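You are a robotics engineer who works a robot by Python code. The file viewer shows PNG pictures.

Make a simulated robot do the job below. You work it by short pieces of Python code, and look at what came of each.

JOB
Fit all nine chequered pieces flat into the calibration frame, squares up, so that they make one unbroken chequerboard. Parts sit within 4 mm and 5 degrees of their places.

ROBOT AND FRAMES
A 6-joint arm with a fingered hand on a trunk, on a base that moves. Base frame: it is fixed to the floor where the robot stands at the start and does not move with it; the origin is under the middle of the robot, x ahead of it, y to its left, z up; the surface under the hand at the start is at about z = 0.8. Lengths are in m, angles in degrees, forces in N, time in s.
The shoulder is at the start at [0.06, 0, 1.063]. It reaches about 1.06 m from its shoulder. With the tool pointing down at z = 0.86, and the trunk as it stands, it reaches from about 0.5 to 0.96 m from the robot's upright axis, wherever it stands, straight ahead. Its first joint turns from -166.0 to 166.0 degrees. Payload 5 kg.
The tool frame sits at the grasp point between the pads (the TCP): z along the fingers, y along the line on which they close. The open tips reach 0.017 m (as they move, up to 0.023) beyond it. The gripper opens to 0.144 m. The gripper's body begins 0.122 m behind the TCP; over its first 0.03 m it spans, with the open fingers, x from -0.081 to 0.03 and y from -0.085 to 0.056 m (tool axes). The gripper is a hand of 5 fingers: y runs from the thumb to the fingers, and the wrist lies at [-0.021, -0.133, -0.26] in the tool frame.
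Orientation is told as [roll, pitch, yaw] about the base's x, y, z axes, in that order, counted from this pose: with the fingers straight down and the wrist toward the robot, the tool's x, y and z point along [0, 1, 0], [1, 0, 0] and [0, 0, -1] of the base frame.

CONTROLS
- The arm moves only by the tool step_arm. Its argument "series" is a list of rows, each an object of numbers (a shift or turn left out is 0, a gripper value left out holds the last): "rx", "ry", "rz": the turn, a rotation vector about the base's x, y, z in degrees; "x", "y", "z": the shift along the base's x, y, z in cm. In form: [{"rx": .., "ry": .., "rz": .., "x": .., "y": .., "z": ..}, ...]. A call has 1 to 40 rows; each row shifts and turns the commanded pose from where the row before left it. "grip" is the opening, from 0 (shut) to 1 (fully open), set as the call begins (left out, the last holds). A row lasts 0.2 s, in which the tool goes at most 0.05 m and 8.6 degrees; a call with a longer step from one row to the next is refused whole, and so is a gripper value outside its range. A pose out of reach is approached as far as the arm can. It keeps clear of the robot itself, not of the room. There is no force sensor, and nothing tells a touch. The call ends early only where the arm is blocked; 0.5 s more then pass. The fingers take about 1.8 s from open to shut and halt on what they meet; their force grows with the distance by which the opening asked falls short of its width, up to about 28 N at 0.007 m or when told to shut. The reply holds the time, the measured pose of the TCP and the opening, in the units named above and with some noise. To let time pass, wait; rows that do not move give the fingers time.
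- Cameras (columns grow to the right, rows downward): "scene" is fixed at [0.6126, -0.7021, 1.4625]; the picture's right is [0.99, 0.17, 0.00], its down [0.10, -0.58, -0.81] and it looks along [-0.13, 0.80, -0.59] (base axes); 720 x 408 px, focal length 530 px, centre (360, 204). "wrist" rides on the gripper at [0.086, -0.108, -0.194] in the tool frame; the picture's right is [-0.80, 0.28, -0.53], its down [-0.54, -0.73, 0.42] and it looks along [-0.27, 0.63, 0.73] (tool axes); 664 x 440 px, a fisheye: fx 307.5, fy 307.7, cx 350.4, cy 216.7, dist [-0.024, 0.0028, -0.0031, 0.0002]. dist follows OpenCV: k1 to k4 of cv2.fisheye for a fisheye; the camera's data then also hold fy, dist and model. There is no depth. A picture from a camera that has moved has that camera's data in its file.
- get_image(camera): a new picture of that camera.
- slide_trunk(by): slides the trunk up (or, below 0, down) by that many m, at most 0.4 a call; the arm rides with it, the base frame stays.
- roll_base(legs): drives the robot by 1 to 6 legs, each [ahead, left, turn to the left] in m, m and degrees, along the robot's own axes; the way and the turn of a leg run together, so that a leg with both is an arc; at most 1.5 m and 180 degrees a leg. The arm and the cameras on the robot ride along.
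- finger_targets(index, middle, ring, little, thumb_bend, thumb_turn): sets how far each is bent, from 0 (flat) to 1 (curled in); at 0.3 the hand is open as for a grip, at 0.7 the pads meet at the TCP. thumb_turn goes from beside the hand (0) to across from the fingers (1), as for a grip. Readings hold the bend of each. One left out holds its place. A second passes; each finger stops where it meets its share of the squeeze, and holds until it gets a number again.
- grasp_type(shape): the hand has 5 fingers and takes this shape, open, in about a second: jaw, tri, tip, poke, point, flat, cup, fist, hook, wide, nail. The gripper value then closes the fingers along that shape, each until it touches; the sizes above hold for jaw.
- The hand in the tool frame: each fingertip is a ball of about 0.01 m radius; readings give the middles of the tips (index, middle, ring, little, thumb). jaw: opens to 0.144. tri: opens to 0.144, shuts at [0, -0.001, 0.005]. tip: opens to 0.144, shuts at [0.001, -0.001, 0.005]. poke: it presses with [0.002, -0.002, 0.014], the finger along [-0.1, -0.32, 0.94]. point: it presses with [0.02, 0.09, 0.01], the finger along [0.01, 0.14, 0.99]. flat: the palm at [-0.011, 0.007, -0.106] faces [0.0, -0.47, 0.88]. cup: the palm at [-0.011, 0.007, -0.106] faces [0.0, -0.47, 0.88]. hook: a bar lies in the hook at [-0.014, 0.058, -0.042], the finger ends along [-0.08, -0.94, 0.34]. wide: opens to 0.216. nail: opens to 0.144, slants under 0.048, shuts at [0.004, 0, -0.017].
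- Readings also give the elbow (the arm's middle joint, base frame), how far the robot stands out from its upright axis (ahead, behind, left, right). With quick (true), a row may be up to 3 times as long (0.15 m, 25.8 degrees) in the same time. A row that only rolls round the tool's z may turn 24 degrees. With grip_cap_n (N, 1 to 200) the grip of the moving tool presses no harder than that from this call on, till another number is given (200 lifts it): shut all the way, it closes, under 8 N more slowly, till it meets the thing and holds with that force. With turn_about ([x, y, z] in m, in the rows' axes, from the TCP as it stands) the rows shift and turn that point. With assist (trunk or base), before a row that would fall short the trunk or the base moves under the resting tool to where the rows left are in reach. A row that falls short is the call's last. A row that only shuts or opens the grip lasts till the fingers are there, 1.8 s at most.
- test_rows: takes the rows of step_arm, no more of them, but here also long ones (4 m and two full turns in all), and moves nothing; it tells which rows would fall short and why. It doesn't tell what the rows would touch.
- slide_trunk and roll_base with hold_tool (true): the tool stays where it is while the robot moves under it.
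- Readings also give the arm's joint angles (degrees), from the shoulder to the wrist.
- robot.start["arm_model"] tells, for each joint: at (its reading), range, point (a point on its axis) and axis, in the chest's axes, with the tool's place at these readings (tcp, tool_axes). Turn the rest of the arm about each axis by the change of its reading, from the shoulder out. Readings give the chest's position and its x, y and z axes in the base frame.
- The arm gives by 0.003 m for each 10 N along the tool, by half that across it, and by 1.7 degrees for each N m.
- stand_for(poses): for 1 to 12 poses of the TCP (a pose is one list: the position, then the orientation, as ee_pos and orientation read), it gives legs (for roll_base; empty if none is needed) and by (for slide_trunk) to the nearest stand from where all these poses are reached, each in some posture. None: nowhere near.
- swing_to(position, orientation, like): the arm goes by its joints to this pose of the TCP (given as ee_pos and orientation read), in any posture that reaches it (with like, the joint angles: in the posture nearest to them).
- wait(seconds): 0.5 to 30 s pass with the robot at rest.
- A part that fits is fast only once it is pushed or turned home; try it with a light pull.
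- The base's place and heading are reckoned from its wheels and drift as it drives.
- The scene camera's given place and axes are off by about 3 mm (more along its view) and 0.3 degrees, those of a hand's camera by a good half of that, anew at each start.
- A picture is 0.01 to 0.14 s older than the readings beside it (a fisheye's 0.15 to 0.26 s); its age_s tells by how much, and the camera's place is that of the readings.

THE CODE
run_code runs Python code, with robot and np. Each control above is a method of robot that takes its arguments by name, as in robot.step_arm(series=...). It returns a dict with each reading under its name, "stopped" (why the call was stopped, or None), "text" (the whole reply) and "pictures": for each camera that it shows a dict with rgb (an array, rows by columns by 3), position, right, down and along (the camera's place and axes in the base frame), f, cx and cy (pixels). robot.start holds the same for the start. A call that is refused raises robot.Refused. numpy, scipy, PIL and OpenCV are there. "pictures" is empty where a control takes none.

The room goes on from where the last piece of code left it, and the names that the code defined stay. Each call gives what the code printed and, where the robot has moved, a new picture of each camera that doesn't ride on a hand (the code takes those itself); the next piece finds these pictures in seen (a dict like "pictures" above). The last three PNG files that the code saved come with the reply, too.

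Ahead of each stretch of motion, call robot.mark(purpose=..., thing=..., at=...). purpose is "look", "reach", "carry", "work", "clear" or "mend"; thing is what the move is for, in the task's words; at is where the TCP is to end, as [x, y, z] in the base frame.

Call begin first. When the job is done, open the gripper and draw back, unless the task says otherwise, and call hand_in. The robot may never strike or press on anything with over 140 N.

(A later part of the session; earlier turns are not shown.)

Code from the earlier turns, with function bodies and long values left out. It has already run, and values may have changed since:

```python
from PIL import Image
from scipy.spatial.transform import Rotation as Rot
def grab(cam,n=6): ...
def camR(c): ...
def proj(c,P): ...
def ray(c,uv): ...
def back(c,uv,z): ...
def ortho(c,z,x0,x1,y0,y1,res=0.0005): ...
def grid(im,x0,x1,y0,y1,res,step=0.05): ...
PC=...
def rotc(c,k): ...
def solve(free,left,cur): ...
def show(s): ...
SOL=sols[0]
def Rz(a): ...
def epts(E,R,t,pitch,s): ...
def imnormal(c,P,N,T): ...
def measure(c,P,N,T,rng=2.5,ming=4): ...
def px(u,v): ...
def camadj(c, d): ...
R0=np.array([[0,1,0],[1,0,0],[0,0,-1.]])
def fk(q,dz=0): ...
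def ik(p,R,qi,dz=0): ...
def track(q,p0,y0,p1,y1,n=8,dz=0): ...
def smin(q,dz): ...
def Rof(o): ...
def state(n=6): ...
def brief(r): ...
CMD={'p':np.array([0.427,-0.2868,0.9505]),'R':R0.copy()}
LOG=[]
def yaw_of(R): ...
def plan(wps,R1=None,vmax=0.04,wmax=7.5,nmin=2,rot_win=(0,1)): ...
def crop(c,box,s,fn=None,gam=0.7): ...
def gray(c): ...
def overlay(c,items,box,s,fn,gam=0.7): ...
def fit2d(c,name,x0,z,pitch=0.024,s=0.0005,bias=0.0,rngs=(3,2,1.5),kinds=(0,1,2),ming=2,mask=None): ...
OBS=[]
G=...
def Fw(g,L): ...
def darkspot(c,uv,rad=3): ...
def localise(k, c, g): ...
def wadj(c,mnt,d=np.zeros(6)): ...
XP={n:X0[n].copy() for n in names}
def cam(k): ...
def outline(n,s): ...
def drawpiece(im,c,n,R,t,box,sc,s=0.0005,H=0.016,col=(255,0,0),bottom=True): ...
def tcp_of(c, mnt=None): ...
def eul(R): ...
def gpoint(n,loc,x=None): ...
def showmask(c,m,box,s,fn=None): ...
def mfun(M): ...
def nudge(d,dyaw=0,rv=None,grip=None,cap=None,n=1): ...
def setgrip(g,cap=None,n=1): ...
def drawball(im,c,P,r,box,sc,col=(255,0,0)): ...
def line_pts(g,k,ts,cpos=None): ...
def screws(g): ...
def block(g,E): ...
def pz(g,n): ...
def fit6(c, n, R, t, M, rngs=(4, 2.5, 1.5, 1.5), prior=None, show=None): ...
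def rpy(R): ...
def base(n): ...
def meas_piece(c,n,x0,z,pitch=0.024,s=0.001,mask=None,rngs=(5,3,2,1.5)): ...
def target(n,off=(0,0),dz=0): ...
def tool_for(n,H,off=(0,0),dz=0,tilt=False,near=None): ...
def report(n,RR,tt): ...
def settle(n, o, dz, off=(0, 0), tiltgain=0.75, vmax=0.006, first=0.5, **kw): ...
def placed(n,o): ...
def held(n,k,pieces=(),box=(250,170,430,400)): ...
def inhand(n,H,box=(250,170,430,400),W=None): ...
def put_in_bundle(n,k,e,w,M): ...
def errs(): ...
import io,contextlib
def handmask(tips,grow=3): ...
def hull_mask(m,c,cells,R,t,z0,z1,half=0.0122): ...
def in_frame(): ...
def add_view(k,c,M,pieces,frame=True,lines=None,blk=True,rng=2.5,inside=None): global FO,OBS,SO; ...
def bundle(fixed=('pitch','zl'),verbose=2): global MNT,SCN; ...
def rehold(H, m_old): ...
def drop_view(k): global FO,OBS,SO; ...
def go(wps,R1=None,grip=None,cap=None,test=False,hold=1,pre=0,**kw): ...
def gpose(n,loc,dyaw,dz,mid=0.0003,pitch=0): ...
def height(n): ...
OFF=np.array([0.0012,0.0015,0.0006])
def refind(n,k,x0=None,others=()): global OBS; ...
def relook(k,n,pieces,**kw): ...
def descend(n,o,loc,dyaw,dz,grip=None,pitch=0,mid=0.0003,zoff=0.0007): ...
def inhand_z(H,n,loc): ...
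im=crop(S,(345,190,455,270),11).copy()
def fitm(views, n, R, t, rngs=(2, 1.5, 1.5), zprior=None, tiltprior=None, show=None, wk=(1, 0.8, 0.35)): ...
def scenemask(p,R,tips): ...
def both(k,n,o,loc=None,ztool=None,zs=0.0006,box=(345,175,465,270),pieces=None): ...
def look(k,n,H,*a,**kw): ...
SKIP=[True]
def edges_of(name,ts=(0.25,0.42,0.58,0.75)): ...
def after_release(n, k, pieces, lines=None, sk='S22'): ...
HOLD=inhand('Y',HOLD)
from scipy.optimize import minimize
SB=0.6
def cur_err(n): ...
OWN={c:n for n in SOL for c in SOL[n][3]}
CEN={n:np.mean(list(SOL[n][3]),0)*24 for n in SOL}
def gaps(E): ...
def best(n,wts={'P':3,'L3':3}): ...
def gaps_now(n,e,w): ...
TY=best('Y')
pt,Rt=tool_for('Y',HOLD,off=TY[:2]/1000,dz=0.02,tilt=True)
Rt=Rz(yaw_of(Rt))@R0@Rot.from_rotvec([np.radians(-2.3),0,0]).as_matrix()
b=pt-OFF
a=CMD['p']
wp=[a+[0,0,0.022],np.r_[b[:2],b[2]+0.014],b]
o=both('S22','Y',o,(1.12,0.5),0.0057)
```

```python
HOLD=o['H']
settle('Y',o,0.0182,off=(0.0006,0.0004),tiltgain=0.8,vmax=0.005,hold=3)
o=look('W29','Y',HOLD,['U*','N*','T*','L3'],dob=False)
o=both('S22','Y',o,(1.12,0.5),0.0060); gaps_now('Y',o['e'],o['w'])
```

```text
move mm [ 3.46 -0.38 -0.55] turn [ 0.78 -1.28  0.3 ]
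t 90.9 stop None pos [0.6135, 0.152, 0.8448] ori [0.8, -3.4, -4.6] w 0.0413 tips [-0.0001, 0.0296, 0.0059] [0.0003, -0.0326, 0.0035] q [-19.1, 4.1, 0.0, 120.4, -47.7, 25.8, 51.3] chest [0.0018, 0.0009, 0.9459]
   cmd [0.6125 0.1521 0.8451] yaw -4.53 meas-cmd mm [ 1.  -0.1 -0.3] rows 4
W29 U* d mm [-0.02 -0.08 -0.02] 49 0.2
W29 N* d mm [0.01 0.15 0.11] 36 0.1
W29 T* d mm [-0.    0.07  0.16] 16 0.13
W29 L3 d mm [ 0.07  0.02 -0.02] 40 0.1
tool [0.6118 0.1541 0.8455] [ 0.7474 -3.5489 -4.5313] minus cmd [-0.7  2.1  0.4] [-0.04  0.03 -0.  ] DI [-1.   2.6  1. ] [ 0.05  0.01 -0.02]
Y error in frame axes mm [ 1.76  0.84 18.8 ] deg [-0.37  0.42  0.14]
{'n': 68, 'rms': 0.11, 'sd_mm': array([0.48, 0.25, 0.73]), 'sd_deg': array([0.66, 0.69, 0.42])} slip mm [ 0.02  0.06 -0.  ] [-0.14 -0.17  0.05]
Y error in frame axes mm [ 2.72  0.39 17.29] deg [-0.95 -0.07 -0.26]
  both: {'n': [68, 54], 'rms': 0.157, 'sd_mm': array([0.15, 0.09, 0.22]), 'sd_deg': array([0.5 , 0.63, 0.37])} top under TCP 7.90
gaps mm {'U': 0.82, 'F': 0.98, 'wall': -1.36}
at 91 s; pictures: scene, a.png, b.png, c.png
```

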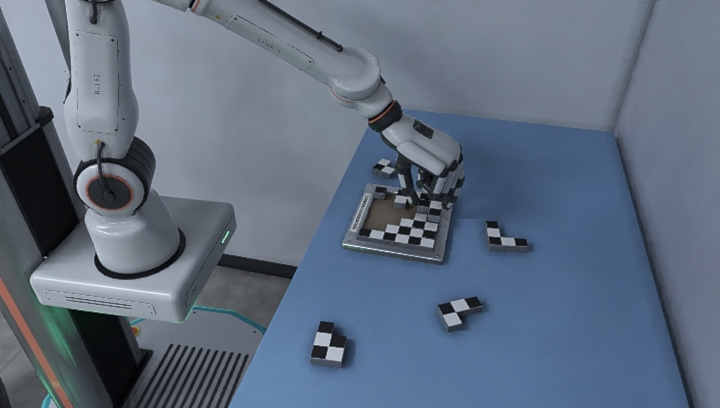

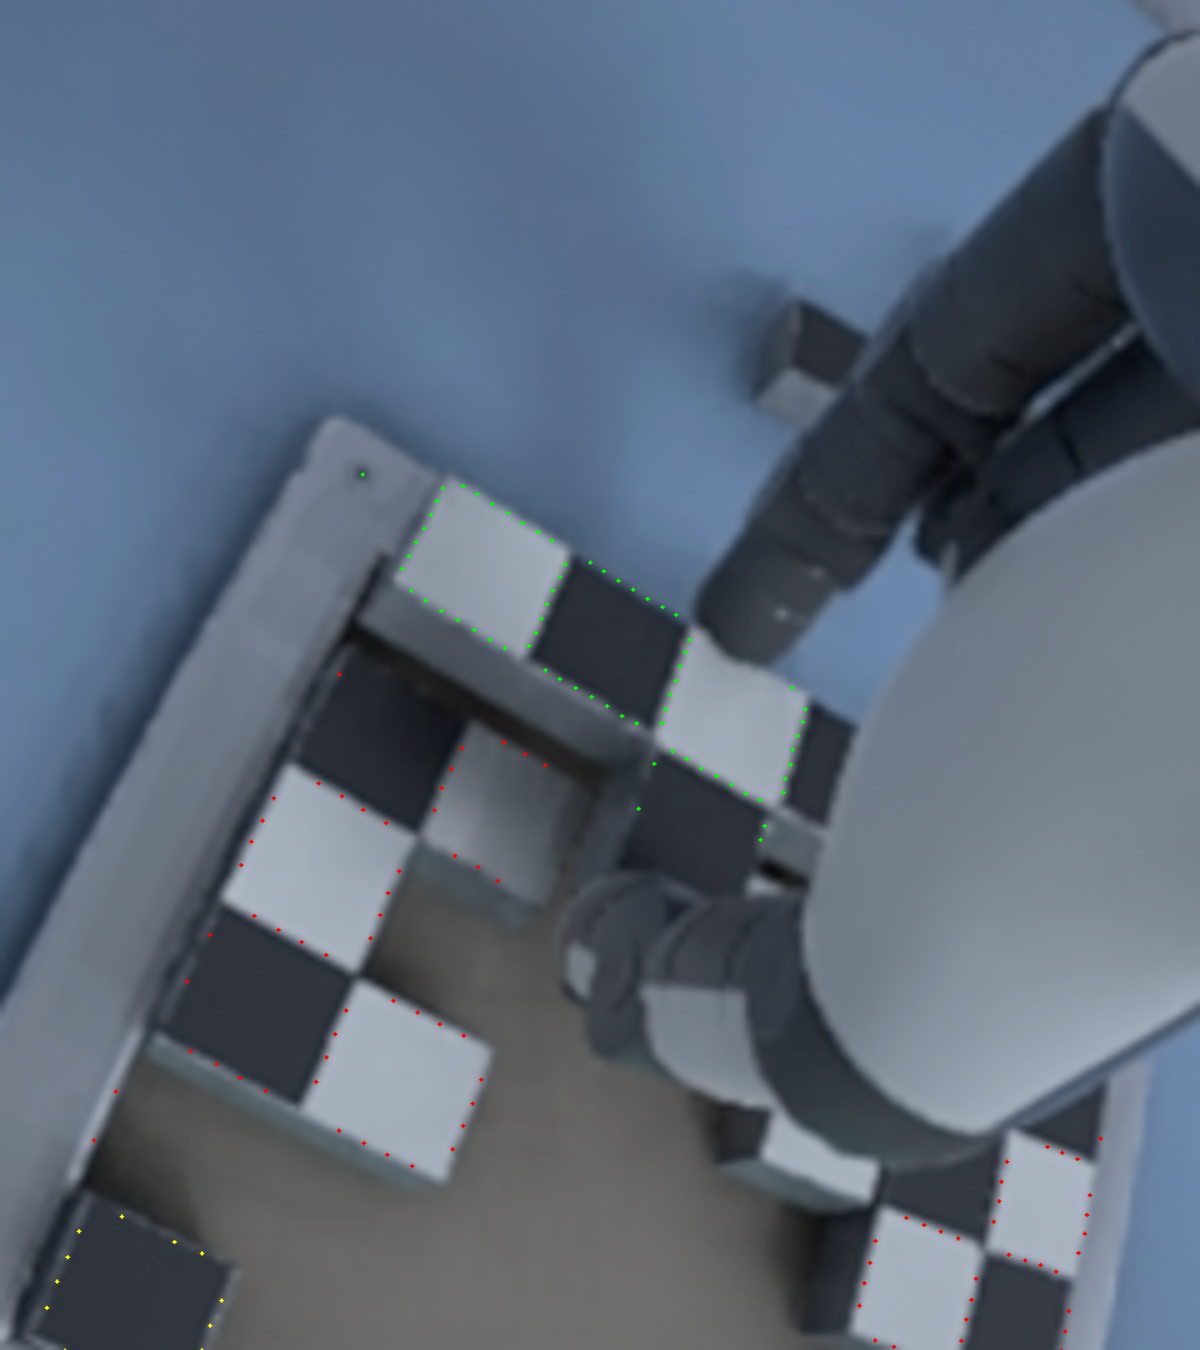

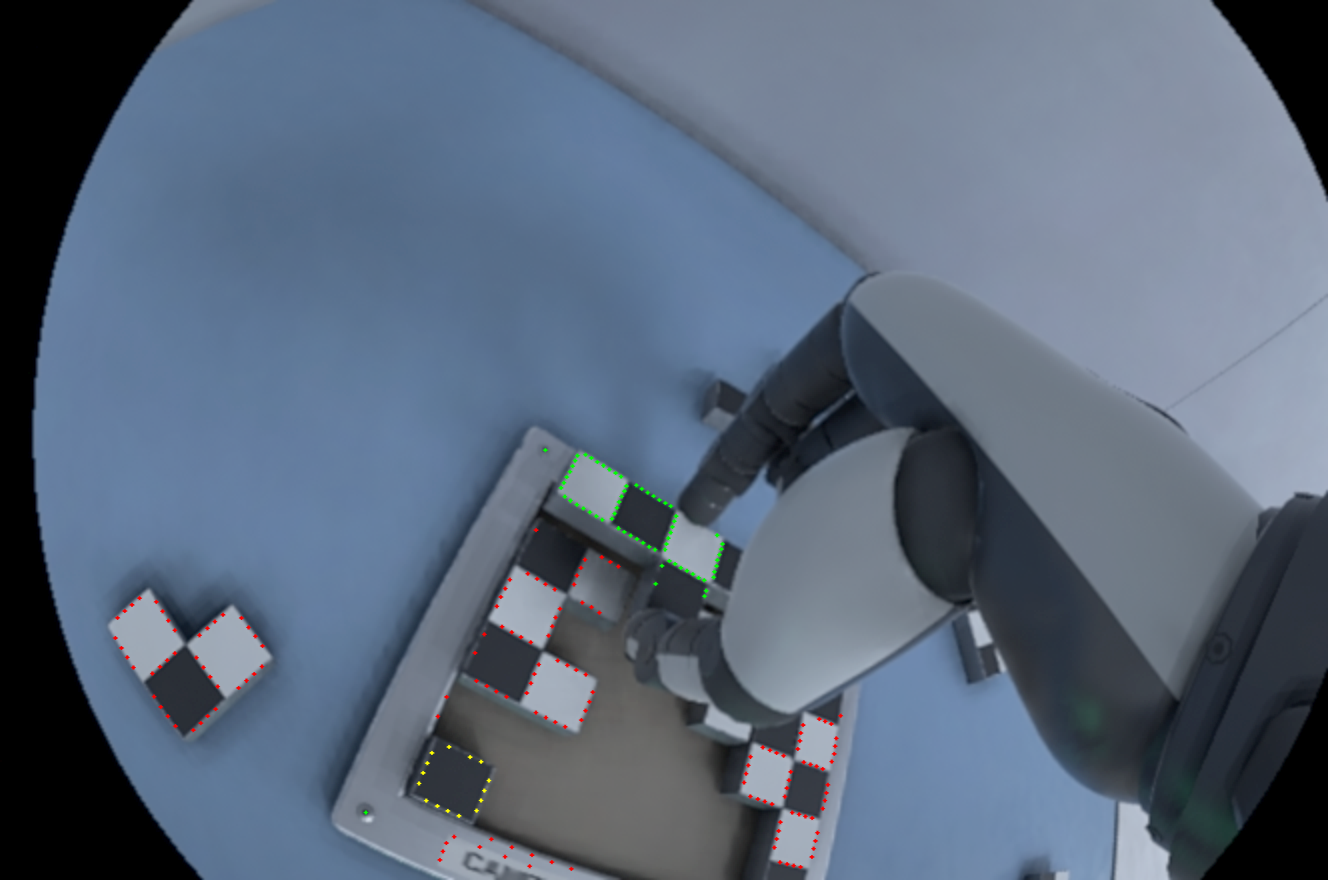

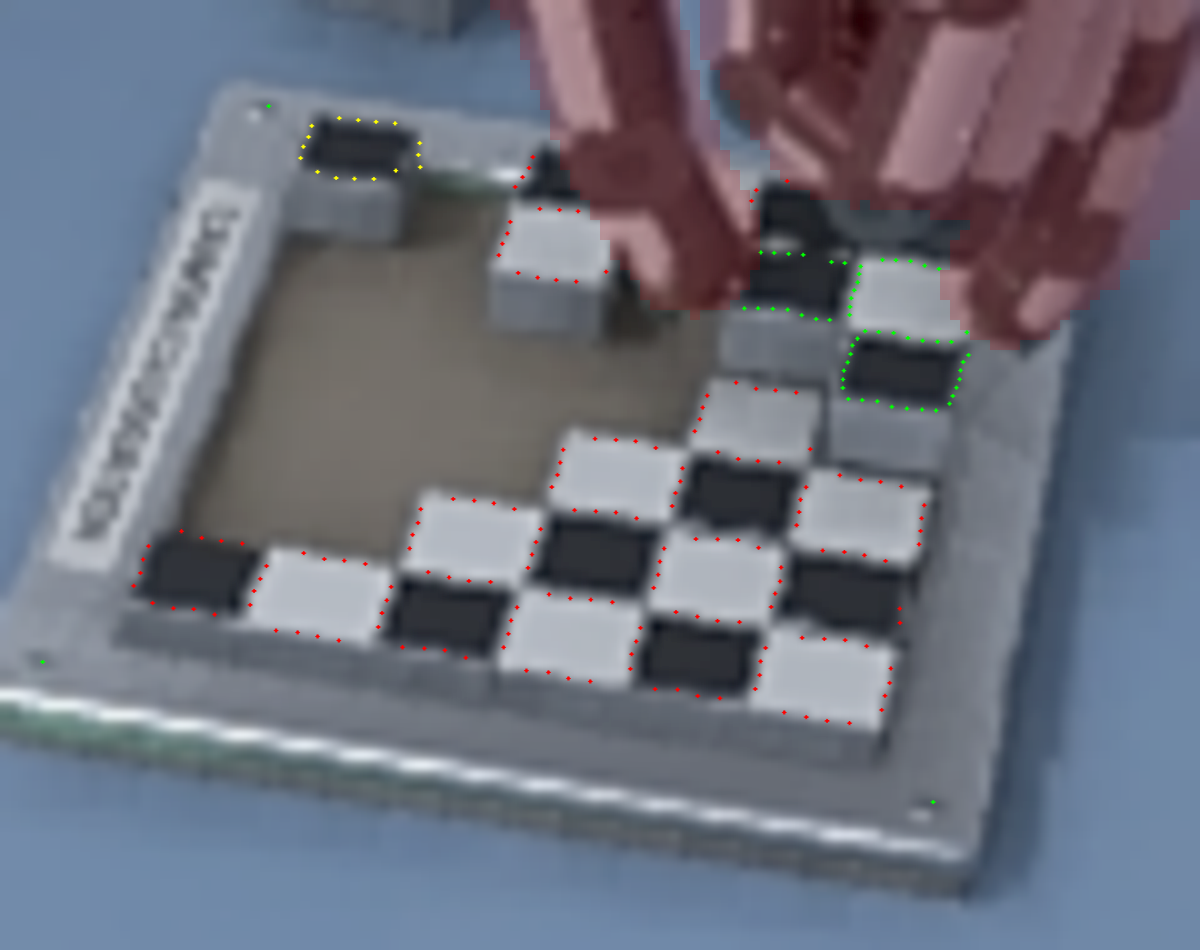

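```python
o=relook('W29','Y',['U*','N*','T*','L3'])
o=both('S22','Y',o,(1.12,0.5),0.0060); gaps_now('Y',o['e'],o['w'])
```

```text
t 91.4 stop None pos [0.6135, 0.152, 0.8449] ori [0.8, -3.4, -4.6] w 0.0413 tips [-0.0001, 0.0296, 0.0059] [0.0003, -0.0326, 0.0035] q [-19.1, 4.1, 0.0, 120.4, -47.8, 25.8, 51.4] chest [0.0017, 0.0009, 0.9459]
W29 U* d mm [ 0.02 -0.06  0.09] 51 0.19
W29 N* d mm [-0.01  0.11  0.04] 36 0.11
W29 T* d mm [-0.1   0.07 -0.38] 17 0.12
W29 L3 d mm [0.05 0.03 0.01] 40 0.09
tool [0.6128 0.1529 0.8446] [ 0.7393 -3.6178 -4.5137] minus cmd [ 0.3  0.9 -0.5] [-0.04 -0.04  0.02] DI [-0.2  1.4 -0.1] [ 0.05 -0.02 -0.  ]
Y error in frame axes mm [ 2.93 -0.31 17.84] deg [-0.42  0.26  0.13]
{'n': 68, 'rms': 0.108, 'sd_mm': array([0.46, 0.23, 0.7 ]), 'sd_deg': array([0.66, 0.66, 0.42])} slip mm [-0.01  0.13  0.1 ] [-0.23 -0.22  0.07]
Y error in frame axes mm [ 2.81 -0.29 17.95] deg [-0.26  0.51  0.15]
  both: {'n': [68, 51], 'rms': 0.101, 'sd_mm': array([0.15, 0.08, 0.21]), 'sd_deg': array([0.45, 0.58, 0.34])} top under TCP 6.36
gaps mm {'U': 1.55, 'F': 0.23, 'wall': -1.34}
at 91 s; pictures: scene, a.png, b.png, c.png
```

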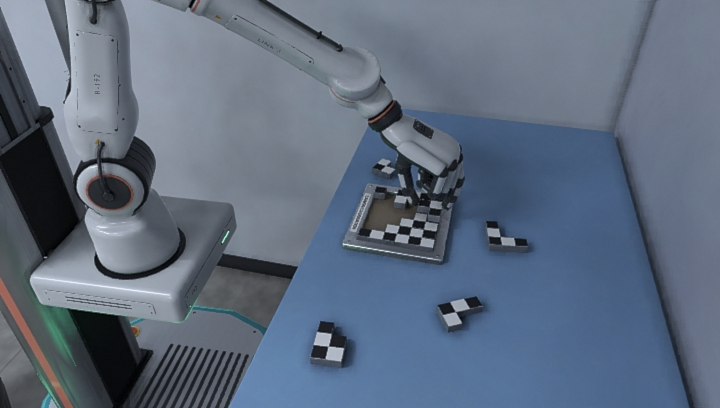

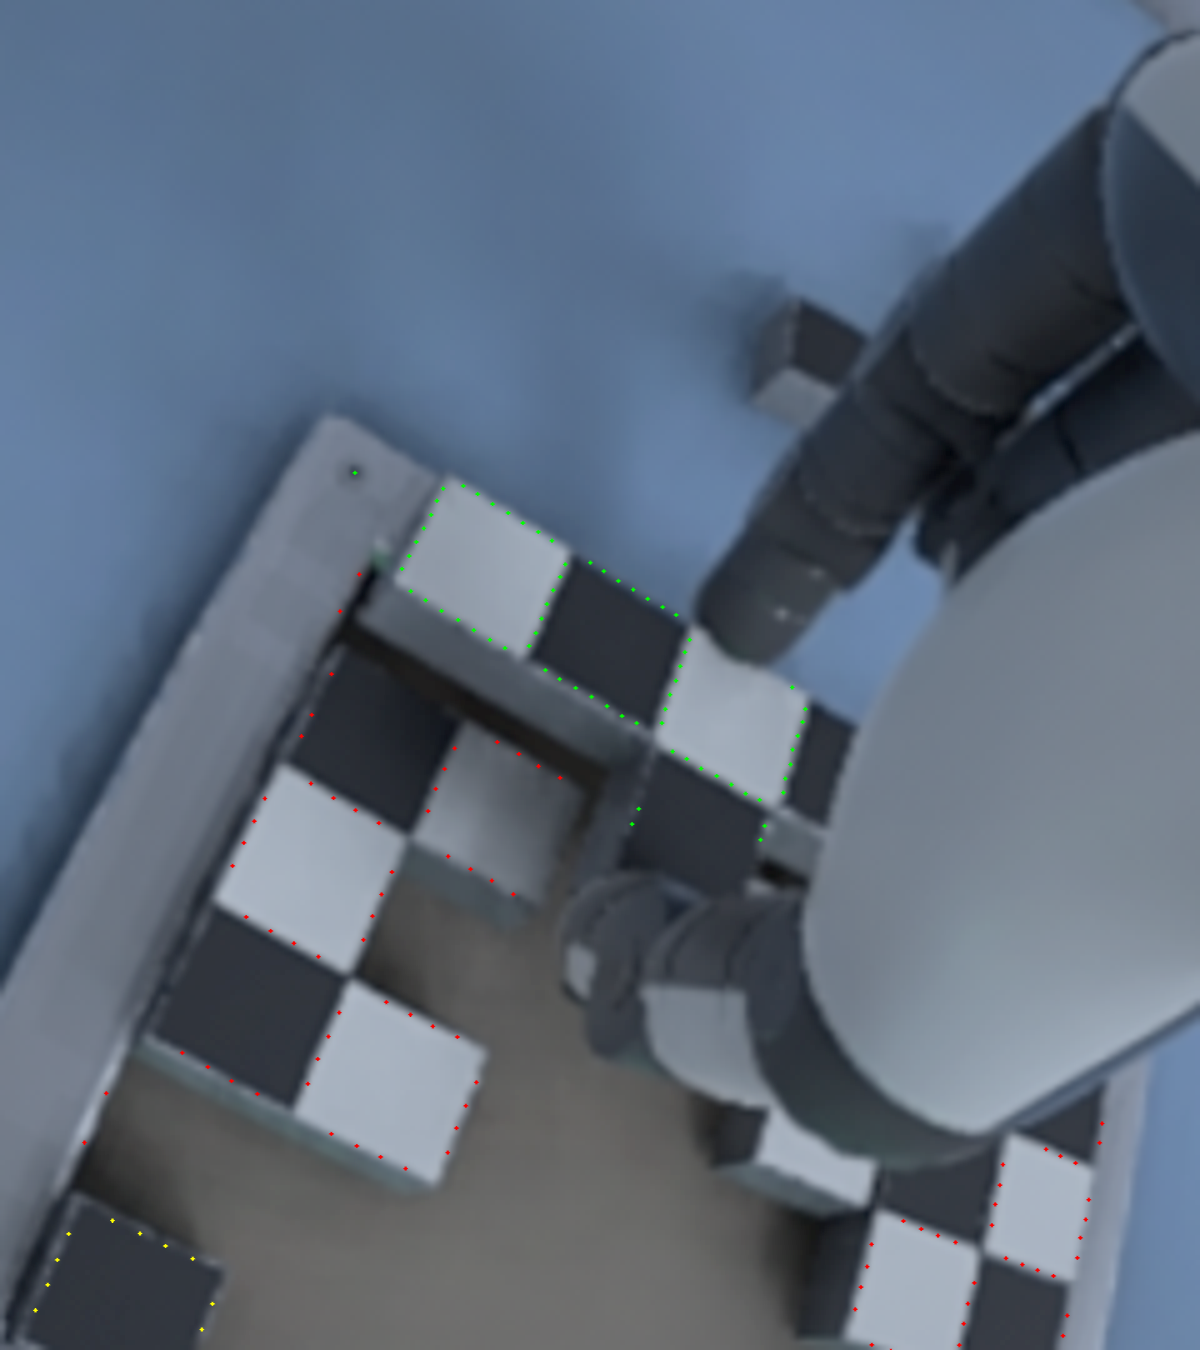

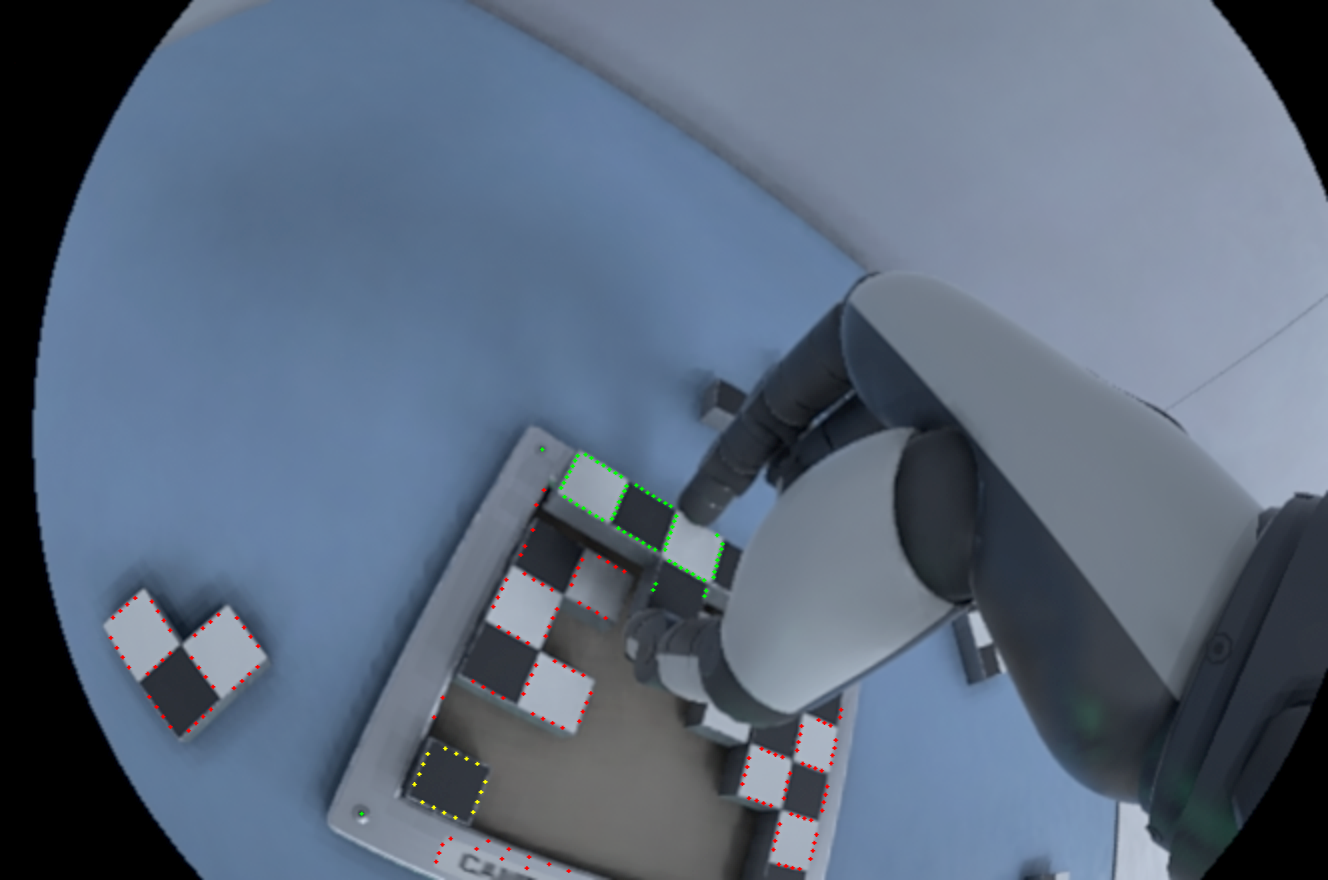

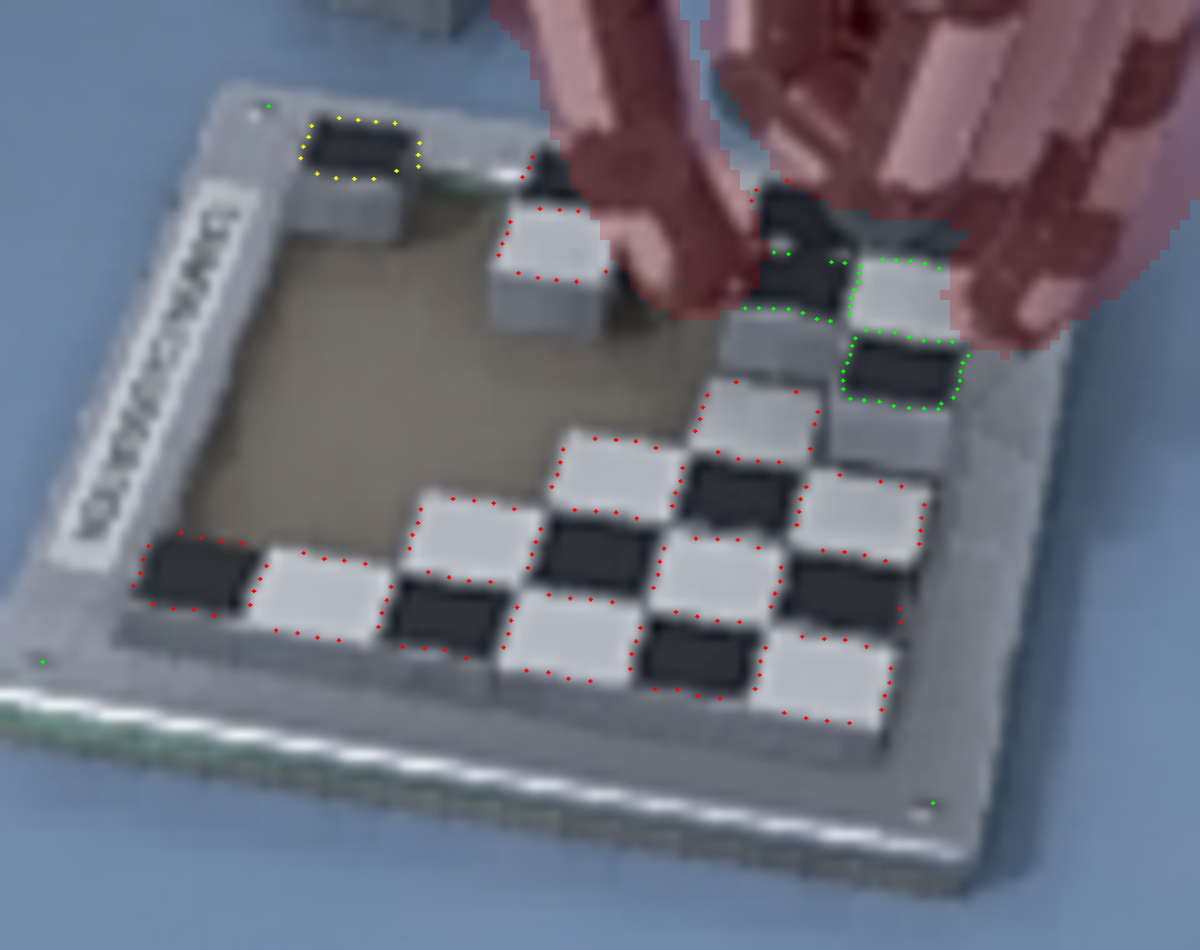

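```python
def rest():
    r=robot.wait(seconds=0.5); LOG.append(r); return r
def settle(n,o,dz,off=(0,0),tiltgain=0.75,yawgain=1,yaw=0,vmax=0.006,first=0.5,frac=0.3,**kw):
    F=Rz(G['fa']); cm=np.r_[np.mean(PC[n][0],0)*0.024,0]; c0=o['tt']+o['RR']@cm; Rp,tp=target(n,off,dz); c1=tp+Rp@cm
    w=-(o['w']-[0,0,yaw])*[tiltgain,tiltgain,yawgain]; dR=Rot.from_rotvec(np.radians(F@w)).as_matrix()
    d=(c1+dR@(o['p']-c0))-o['p']; print('move mm',np.round(d*1000,2),'turn',np.round(w,2))
    wps=[CMD['p']+d] if abs(d[2])<0.004 else [CMD['p']+np.r_[d[:2],d[2]*frac],CMD['p']+d]
    go(wps,dR@CMD['R'],vmax=vmax,rot_win=(0,first if abs(d[2])>=0.004 else 1),nmin=1,hold=0,**kw); rest()
def check(k,n,pieces,loc,zt_,lines=None):
    with contextlib.redirect_stdout(io.StringIO()) as buf:
        o=look(k,n,HOLD,pieces,dob=False,lines=lines)
    for l in buf.getvalue().split('\n'):
        if '* d mm' in l or l.startswith('tool') or 'error' in l or 'slip' in l: print(l)
    report(n,o['R']@HOLD[0],o['p']+o['R']@HOLD[1])
    o['H']=HOLD; o['RR'],o['tt']=o['R']@HOLD[0],o['p']+o['R']@HOLD[1]
    o=both('S22',n,o,loc,zt_); gaps_now(n,o['e'],o['w']); return o
HOLD=o['H']
settle('Y',o,0.009,off=(0.0012,0.0005),tiltgain=0,yawgain=0,vmax=0.004,frac=0.15)
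o=check('W30','Y',['U*','N*','T*','L3'],(1.12,0.5),0.0062)
```

```text
move mm [-1.54  0.91 -8.95] turn [ 0. -0. -0.]
t 92.4 stop None pos [0.6131, 0.1549, 0.8352] ori [0.8, -3.4, -4.6] w 0.0413 tips [-0.0001, 0.0296, 0.0059] [0.0003, -0.0326, 0.0035] q [-19.3, 4.7, 0.0, 121.0, -49.8, 24.9, 54.2] chest [0.0018, 0.001, 0.9459]
   cmd [0.611  0.153  0.8362] yaw -4.53 meas-cmd mm [ 2.1  1.9 -1. ] rows 4
W30 U* d mm [ 0.09 -0.1   0.27] 49 0.23
W30 N* d mm [-0.03  0.15  0.13] 36 0.14
W30 T* d mm [-0.09  0.04 -0.41] 17 0.08
tool [0.6118 0.1544 0.8363] [ 0.7809 -3.6246 -4.5221] minus cmd [0.8 1.4 0.1] [-0.   -0.05  0.01] DI [-0.4  0.1 -0.2] [-0.01 -0.11  0.08]
Y error in frame axes mm [1.6  1.2  9.81] deg [-0.18  0.56  0.24]
{'n': 69, 'rms': 0.112, 'sd_mm': array([0.41, 0.22, 0.62]), 'sd_deg': array([0.58, 0.6 , 0.38])} slip mm [ 0.08 -0.01 -0.23] [ 0.06  0.04 -0.09]
Y error in frame axes mm [1.68 1.13 9.56] deg [-0.22  0.5   0.15]
Y error in frame axes mm [1.63 1.15 9.66] deg [-0.26  0.64  0.08]
  both: {'n': [69, 54], 'rms': 0.122, 'sd_mm': array([0.15, 0.08, 0.2 ]), 'sd_deg': array([0.46, 0.58, 0.34])} top under TCP 6.24
gaps mm {'U': 0.11, 'F': 1.71, 'wall': -0.1}
at 93 s; pictures: scene, a.png, b.png, c.png
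```

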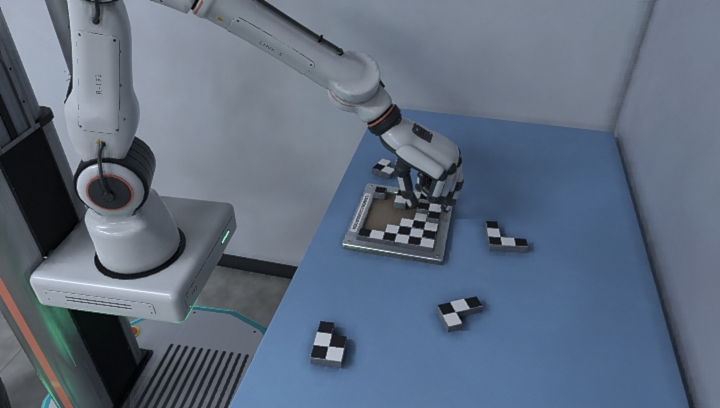

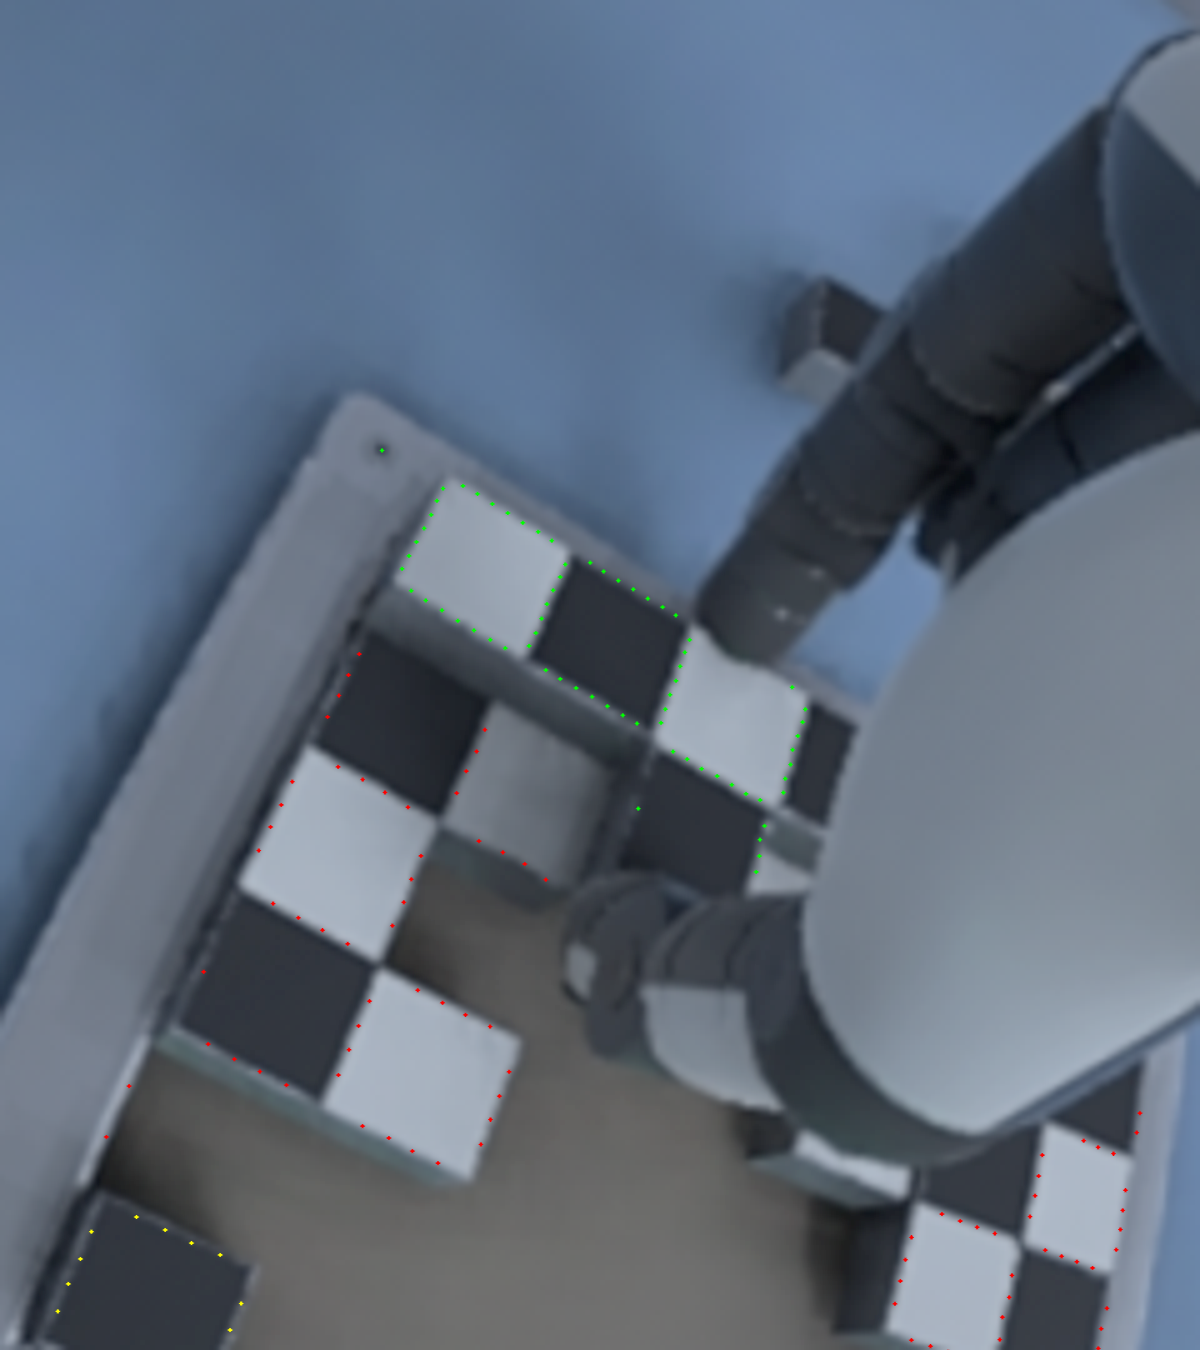

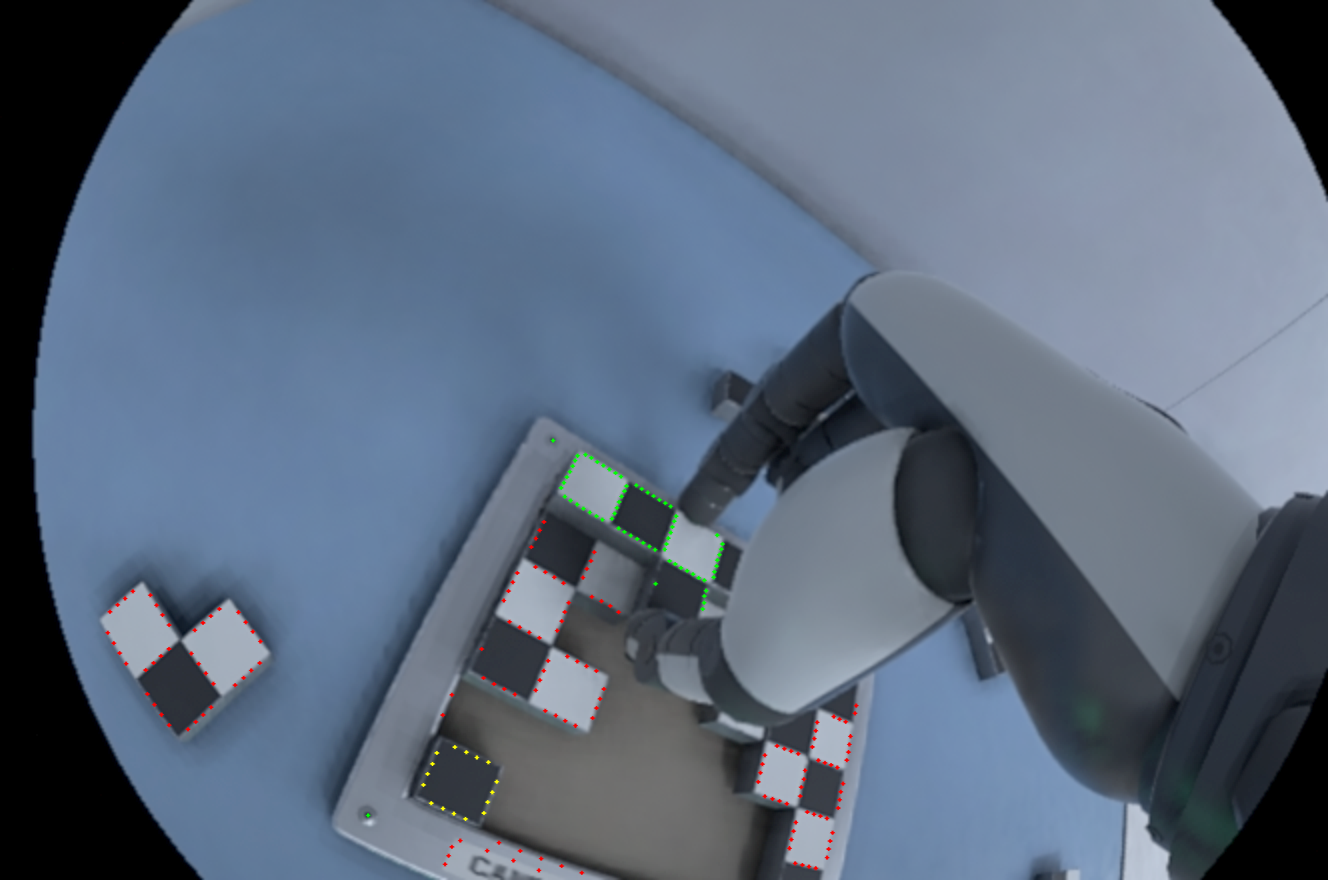

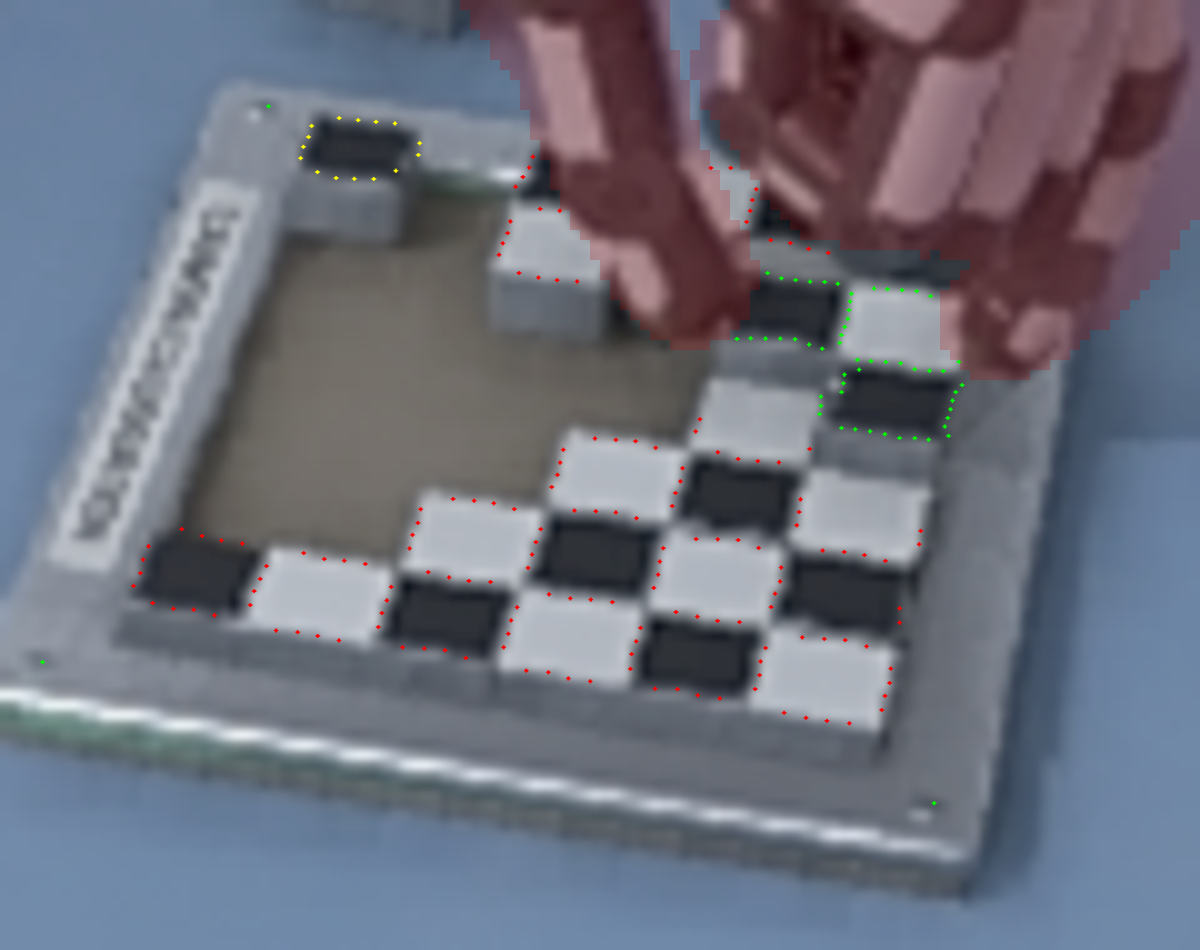

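```python
import inspect
print(o['e'],o['w'],o['k'],o['p'],eul(o['R']))
print([ (n,len(PC[n][0])) for n in PC]); print(in_frame()); print(G)
```

```text
[0.0016 0.0012 0.0097] [-0.263   0.6412  0.0766] W30 [0.6118 0.1544 0.8363] [ 0.7807 -3.6263 -4.5222]
[('N', 5), ('L3', 3), ('F', 5), ('V', 5), ('T', 4), ('U', 5), ('L4', 4), ('Y', 5), ('P', 5)]
['U', 'F', 'T', 'N']
{'zt': np.float64(0.8155050480022745), 'pitch': 0.024, 'sw': np.float64(0.0008867287773803335), 'sb': np.float64(0.0011856361157044847), 'bS': np.float64(0.06923987272067803), 'bW': np.float64(-0.09307352732439748), 'fx': np.float64(0.5603317462089311), 'fy': np.float64(0.1297070014356252), 'fa': np.float64(-4.659702214397816), 'zr': np.float64(0.8112303878687752), 'zb': np.float64(0.8202732236973715), 'sx': np.float64(0.08388485335101464), 'sy': np.float64(0.09414262063620792), 'lL': np.float64(-0.09132594871644859), 'lR': np.float64(-0.07817898457871826), 'ia': np.float64(0.07299702691006142), 'ib': np.float64(0.08469001282139724), 'zeta': np.float64(0.0015181382581174426), 'sd': np.float64(0.0004650647087407345), 'lh': np.float64(0.06507889424537354), 'zl': 0.0002}
at 93 s; pictures: none, as the robot has not moved
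```

```python
from collections import Counter
for k in ['W27','W28','W29','W30','S22']:
    print(k,[ob[1] for ob in OBS if ob[0]==k])
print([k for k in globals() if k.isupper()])
im=Image.fromarray(grab('wrist',4)['rgb'] if isinstance(grab('wrist',1),dict) else grab('wrist',4)); im.resize((1328,880)).save('a.png')
im=Image.fromarray(grab('scene',4)['rgb'].astype(np.uint8)); im.resize((1440,816)).save('b.png')
```

```text
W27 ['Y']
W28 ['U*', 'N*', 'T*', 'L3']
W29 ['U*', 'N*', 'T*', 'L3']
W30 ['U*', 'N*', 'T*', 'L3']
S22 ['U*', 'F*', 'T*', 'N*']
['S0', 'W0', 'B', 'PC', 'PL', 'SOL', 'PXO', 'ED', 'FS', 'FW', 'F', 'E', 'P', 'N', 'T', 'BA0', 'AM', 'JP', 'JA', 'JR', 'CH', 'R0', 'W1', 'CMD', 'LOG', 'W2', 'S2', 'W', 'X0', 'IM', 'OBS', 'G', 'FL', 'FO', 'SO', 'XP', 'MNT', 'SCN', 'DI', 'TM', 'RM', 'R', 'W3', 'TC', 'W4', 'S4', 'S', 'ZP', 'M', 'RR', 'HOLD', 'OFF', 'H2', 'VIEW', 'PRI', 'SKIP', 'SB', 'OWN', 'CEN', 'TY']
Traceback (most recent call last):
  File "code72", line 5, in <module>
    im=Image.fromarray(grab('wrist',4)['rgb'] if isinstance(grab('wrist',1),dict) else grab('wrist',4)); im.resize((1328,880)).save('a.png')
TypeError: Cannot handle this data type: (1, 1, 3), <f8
at 93 s; pictures: none, as the robot has not moved
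```

```python
HOLD=o['H']; SKIP[0]=True
F_=Rz(G['fa']); d=F_@np.array([-0.0013,-0.0009,-0.0015])
go([CMD['p']+d],CMD['R'],vmax=0.006,nmin=1,hold=0); rest()
o=check('W31','Y',['U*','N*','T*','L3'],(1.12,0.5),0.0062)
```

```text
t 93.4 stop None pos [0.61, 0.1526, 0.8335] ori [0.6, -3.4, -4.6] w 0.0413 tips [-0.0001, 0.0296, 0.0059] [0.0003, -0.0326, 0.0035] q [-19.3, 4.7, 0.0, 121.4, -50.3, 24.7, 54.8] chest [0.0018, 0.0009, 0.9459]
   cmd [0.6096 0.1522 0.8347] yaw -4.53 meas-cmd mm [ 0.4  0.4 -1.2] rows 1
W31 U* d mm [ 0.05 -0.08  0.17] 45 0.2
W31 N* d mm [-0.05  0.15  0.13] 37 0.14
W31 T* d mm [-0.09  0.02 -0.85] 16 0.13
tool [0.6105 0.1537 0.8344] [ 0.7232 -3.6123 -4.5176] minus cmd [ 0.9  1.5 -0.3] [-0.06 -0.03  0.01] DI [ 0.9 -0.4 -1. ] [ 0.03 -0.14 -0.04]
Y error in frame axes mm [0.57 0.32 7.7 ] deg [-0.37  0.38  0.13]
{'n': 57, 'rms': 0.106, 'sd_mm': array([0.45, 0.23, 0.68]), 'sd_deg': array([0.62, 0.62, 0.4 ])} slip mm [0.   0.14 0.02] [-0.27 -0.05 -0.07]
Y error in frame axes mm [0.46 0.33 7.76] deg [-0.32  0.66  0.07]
Y error in frame axes mm [0.53 0.32 7.71] deg [-0.28  0.47  0.14]
  both: {'n': [57, 25], 'rms': 0.112, 'sd_mm': array([0.15, 0.08, 0.21]), 'sd_deg': array([0.47, 0.59, 0.34])} top under TCP 6.32
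gaps mm {'U': 0.95, 'F': 0.84, 'wall': 0.92}
at 94 s; pictures: scene, a.png, b.png, c.png
```

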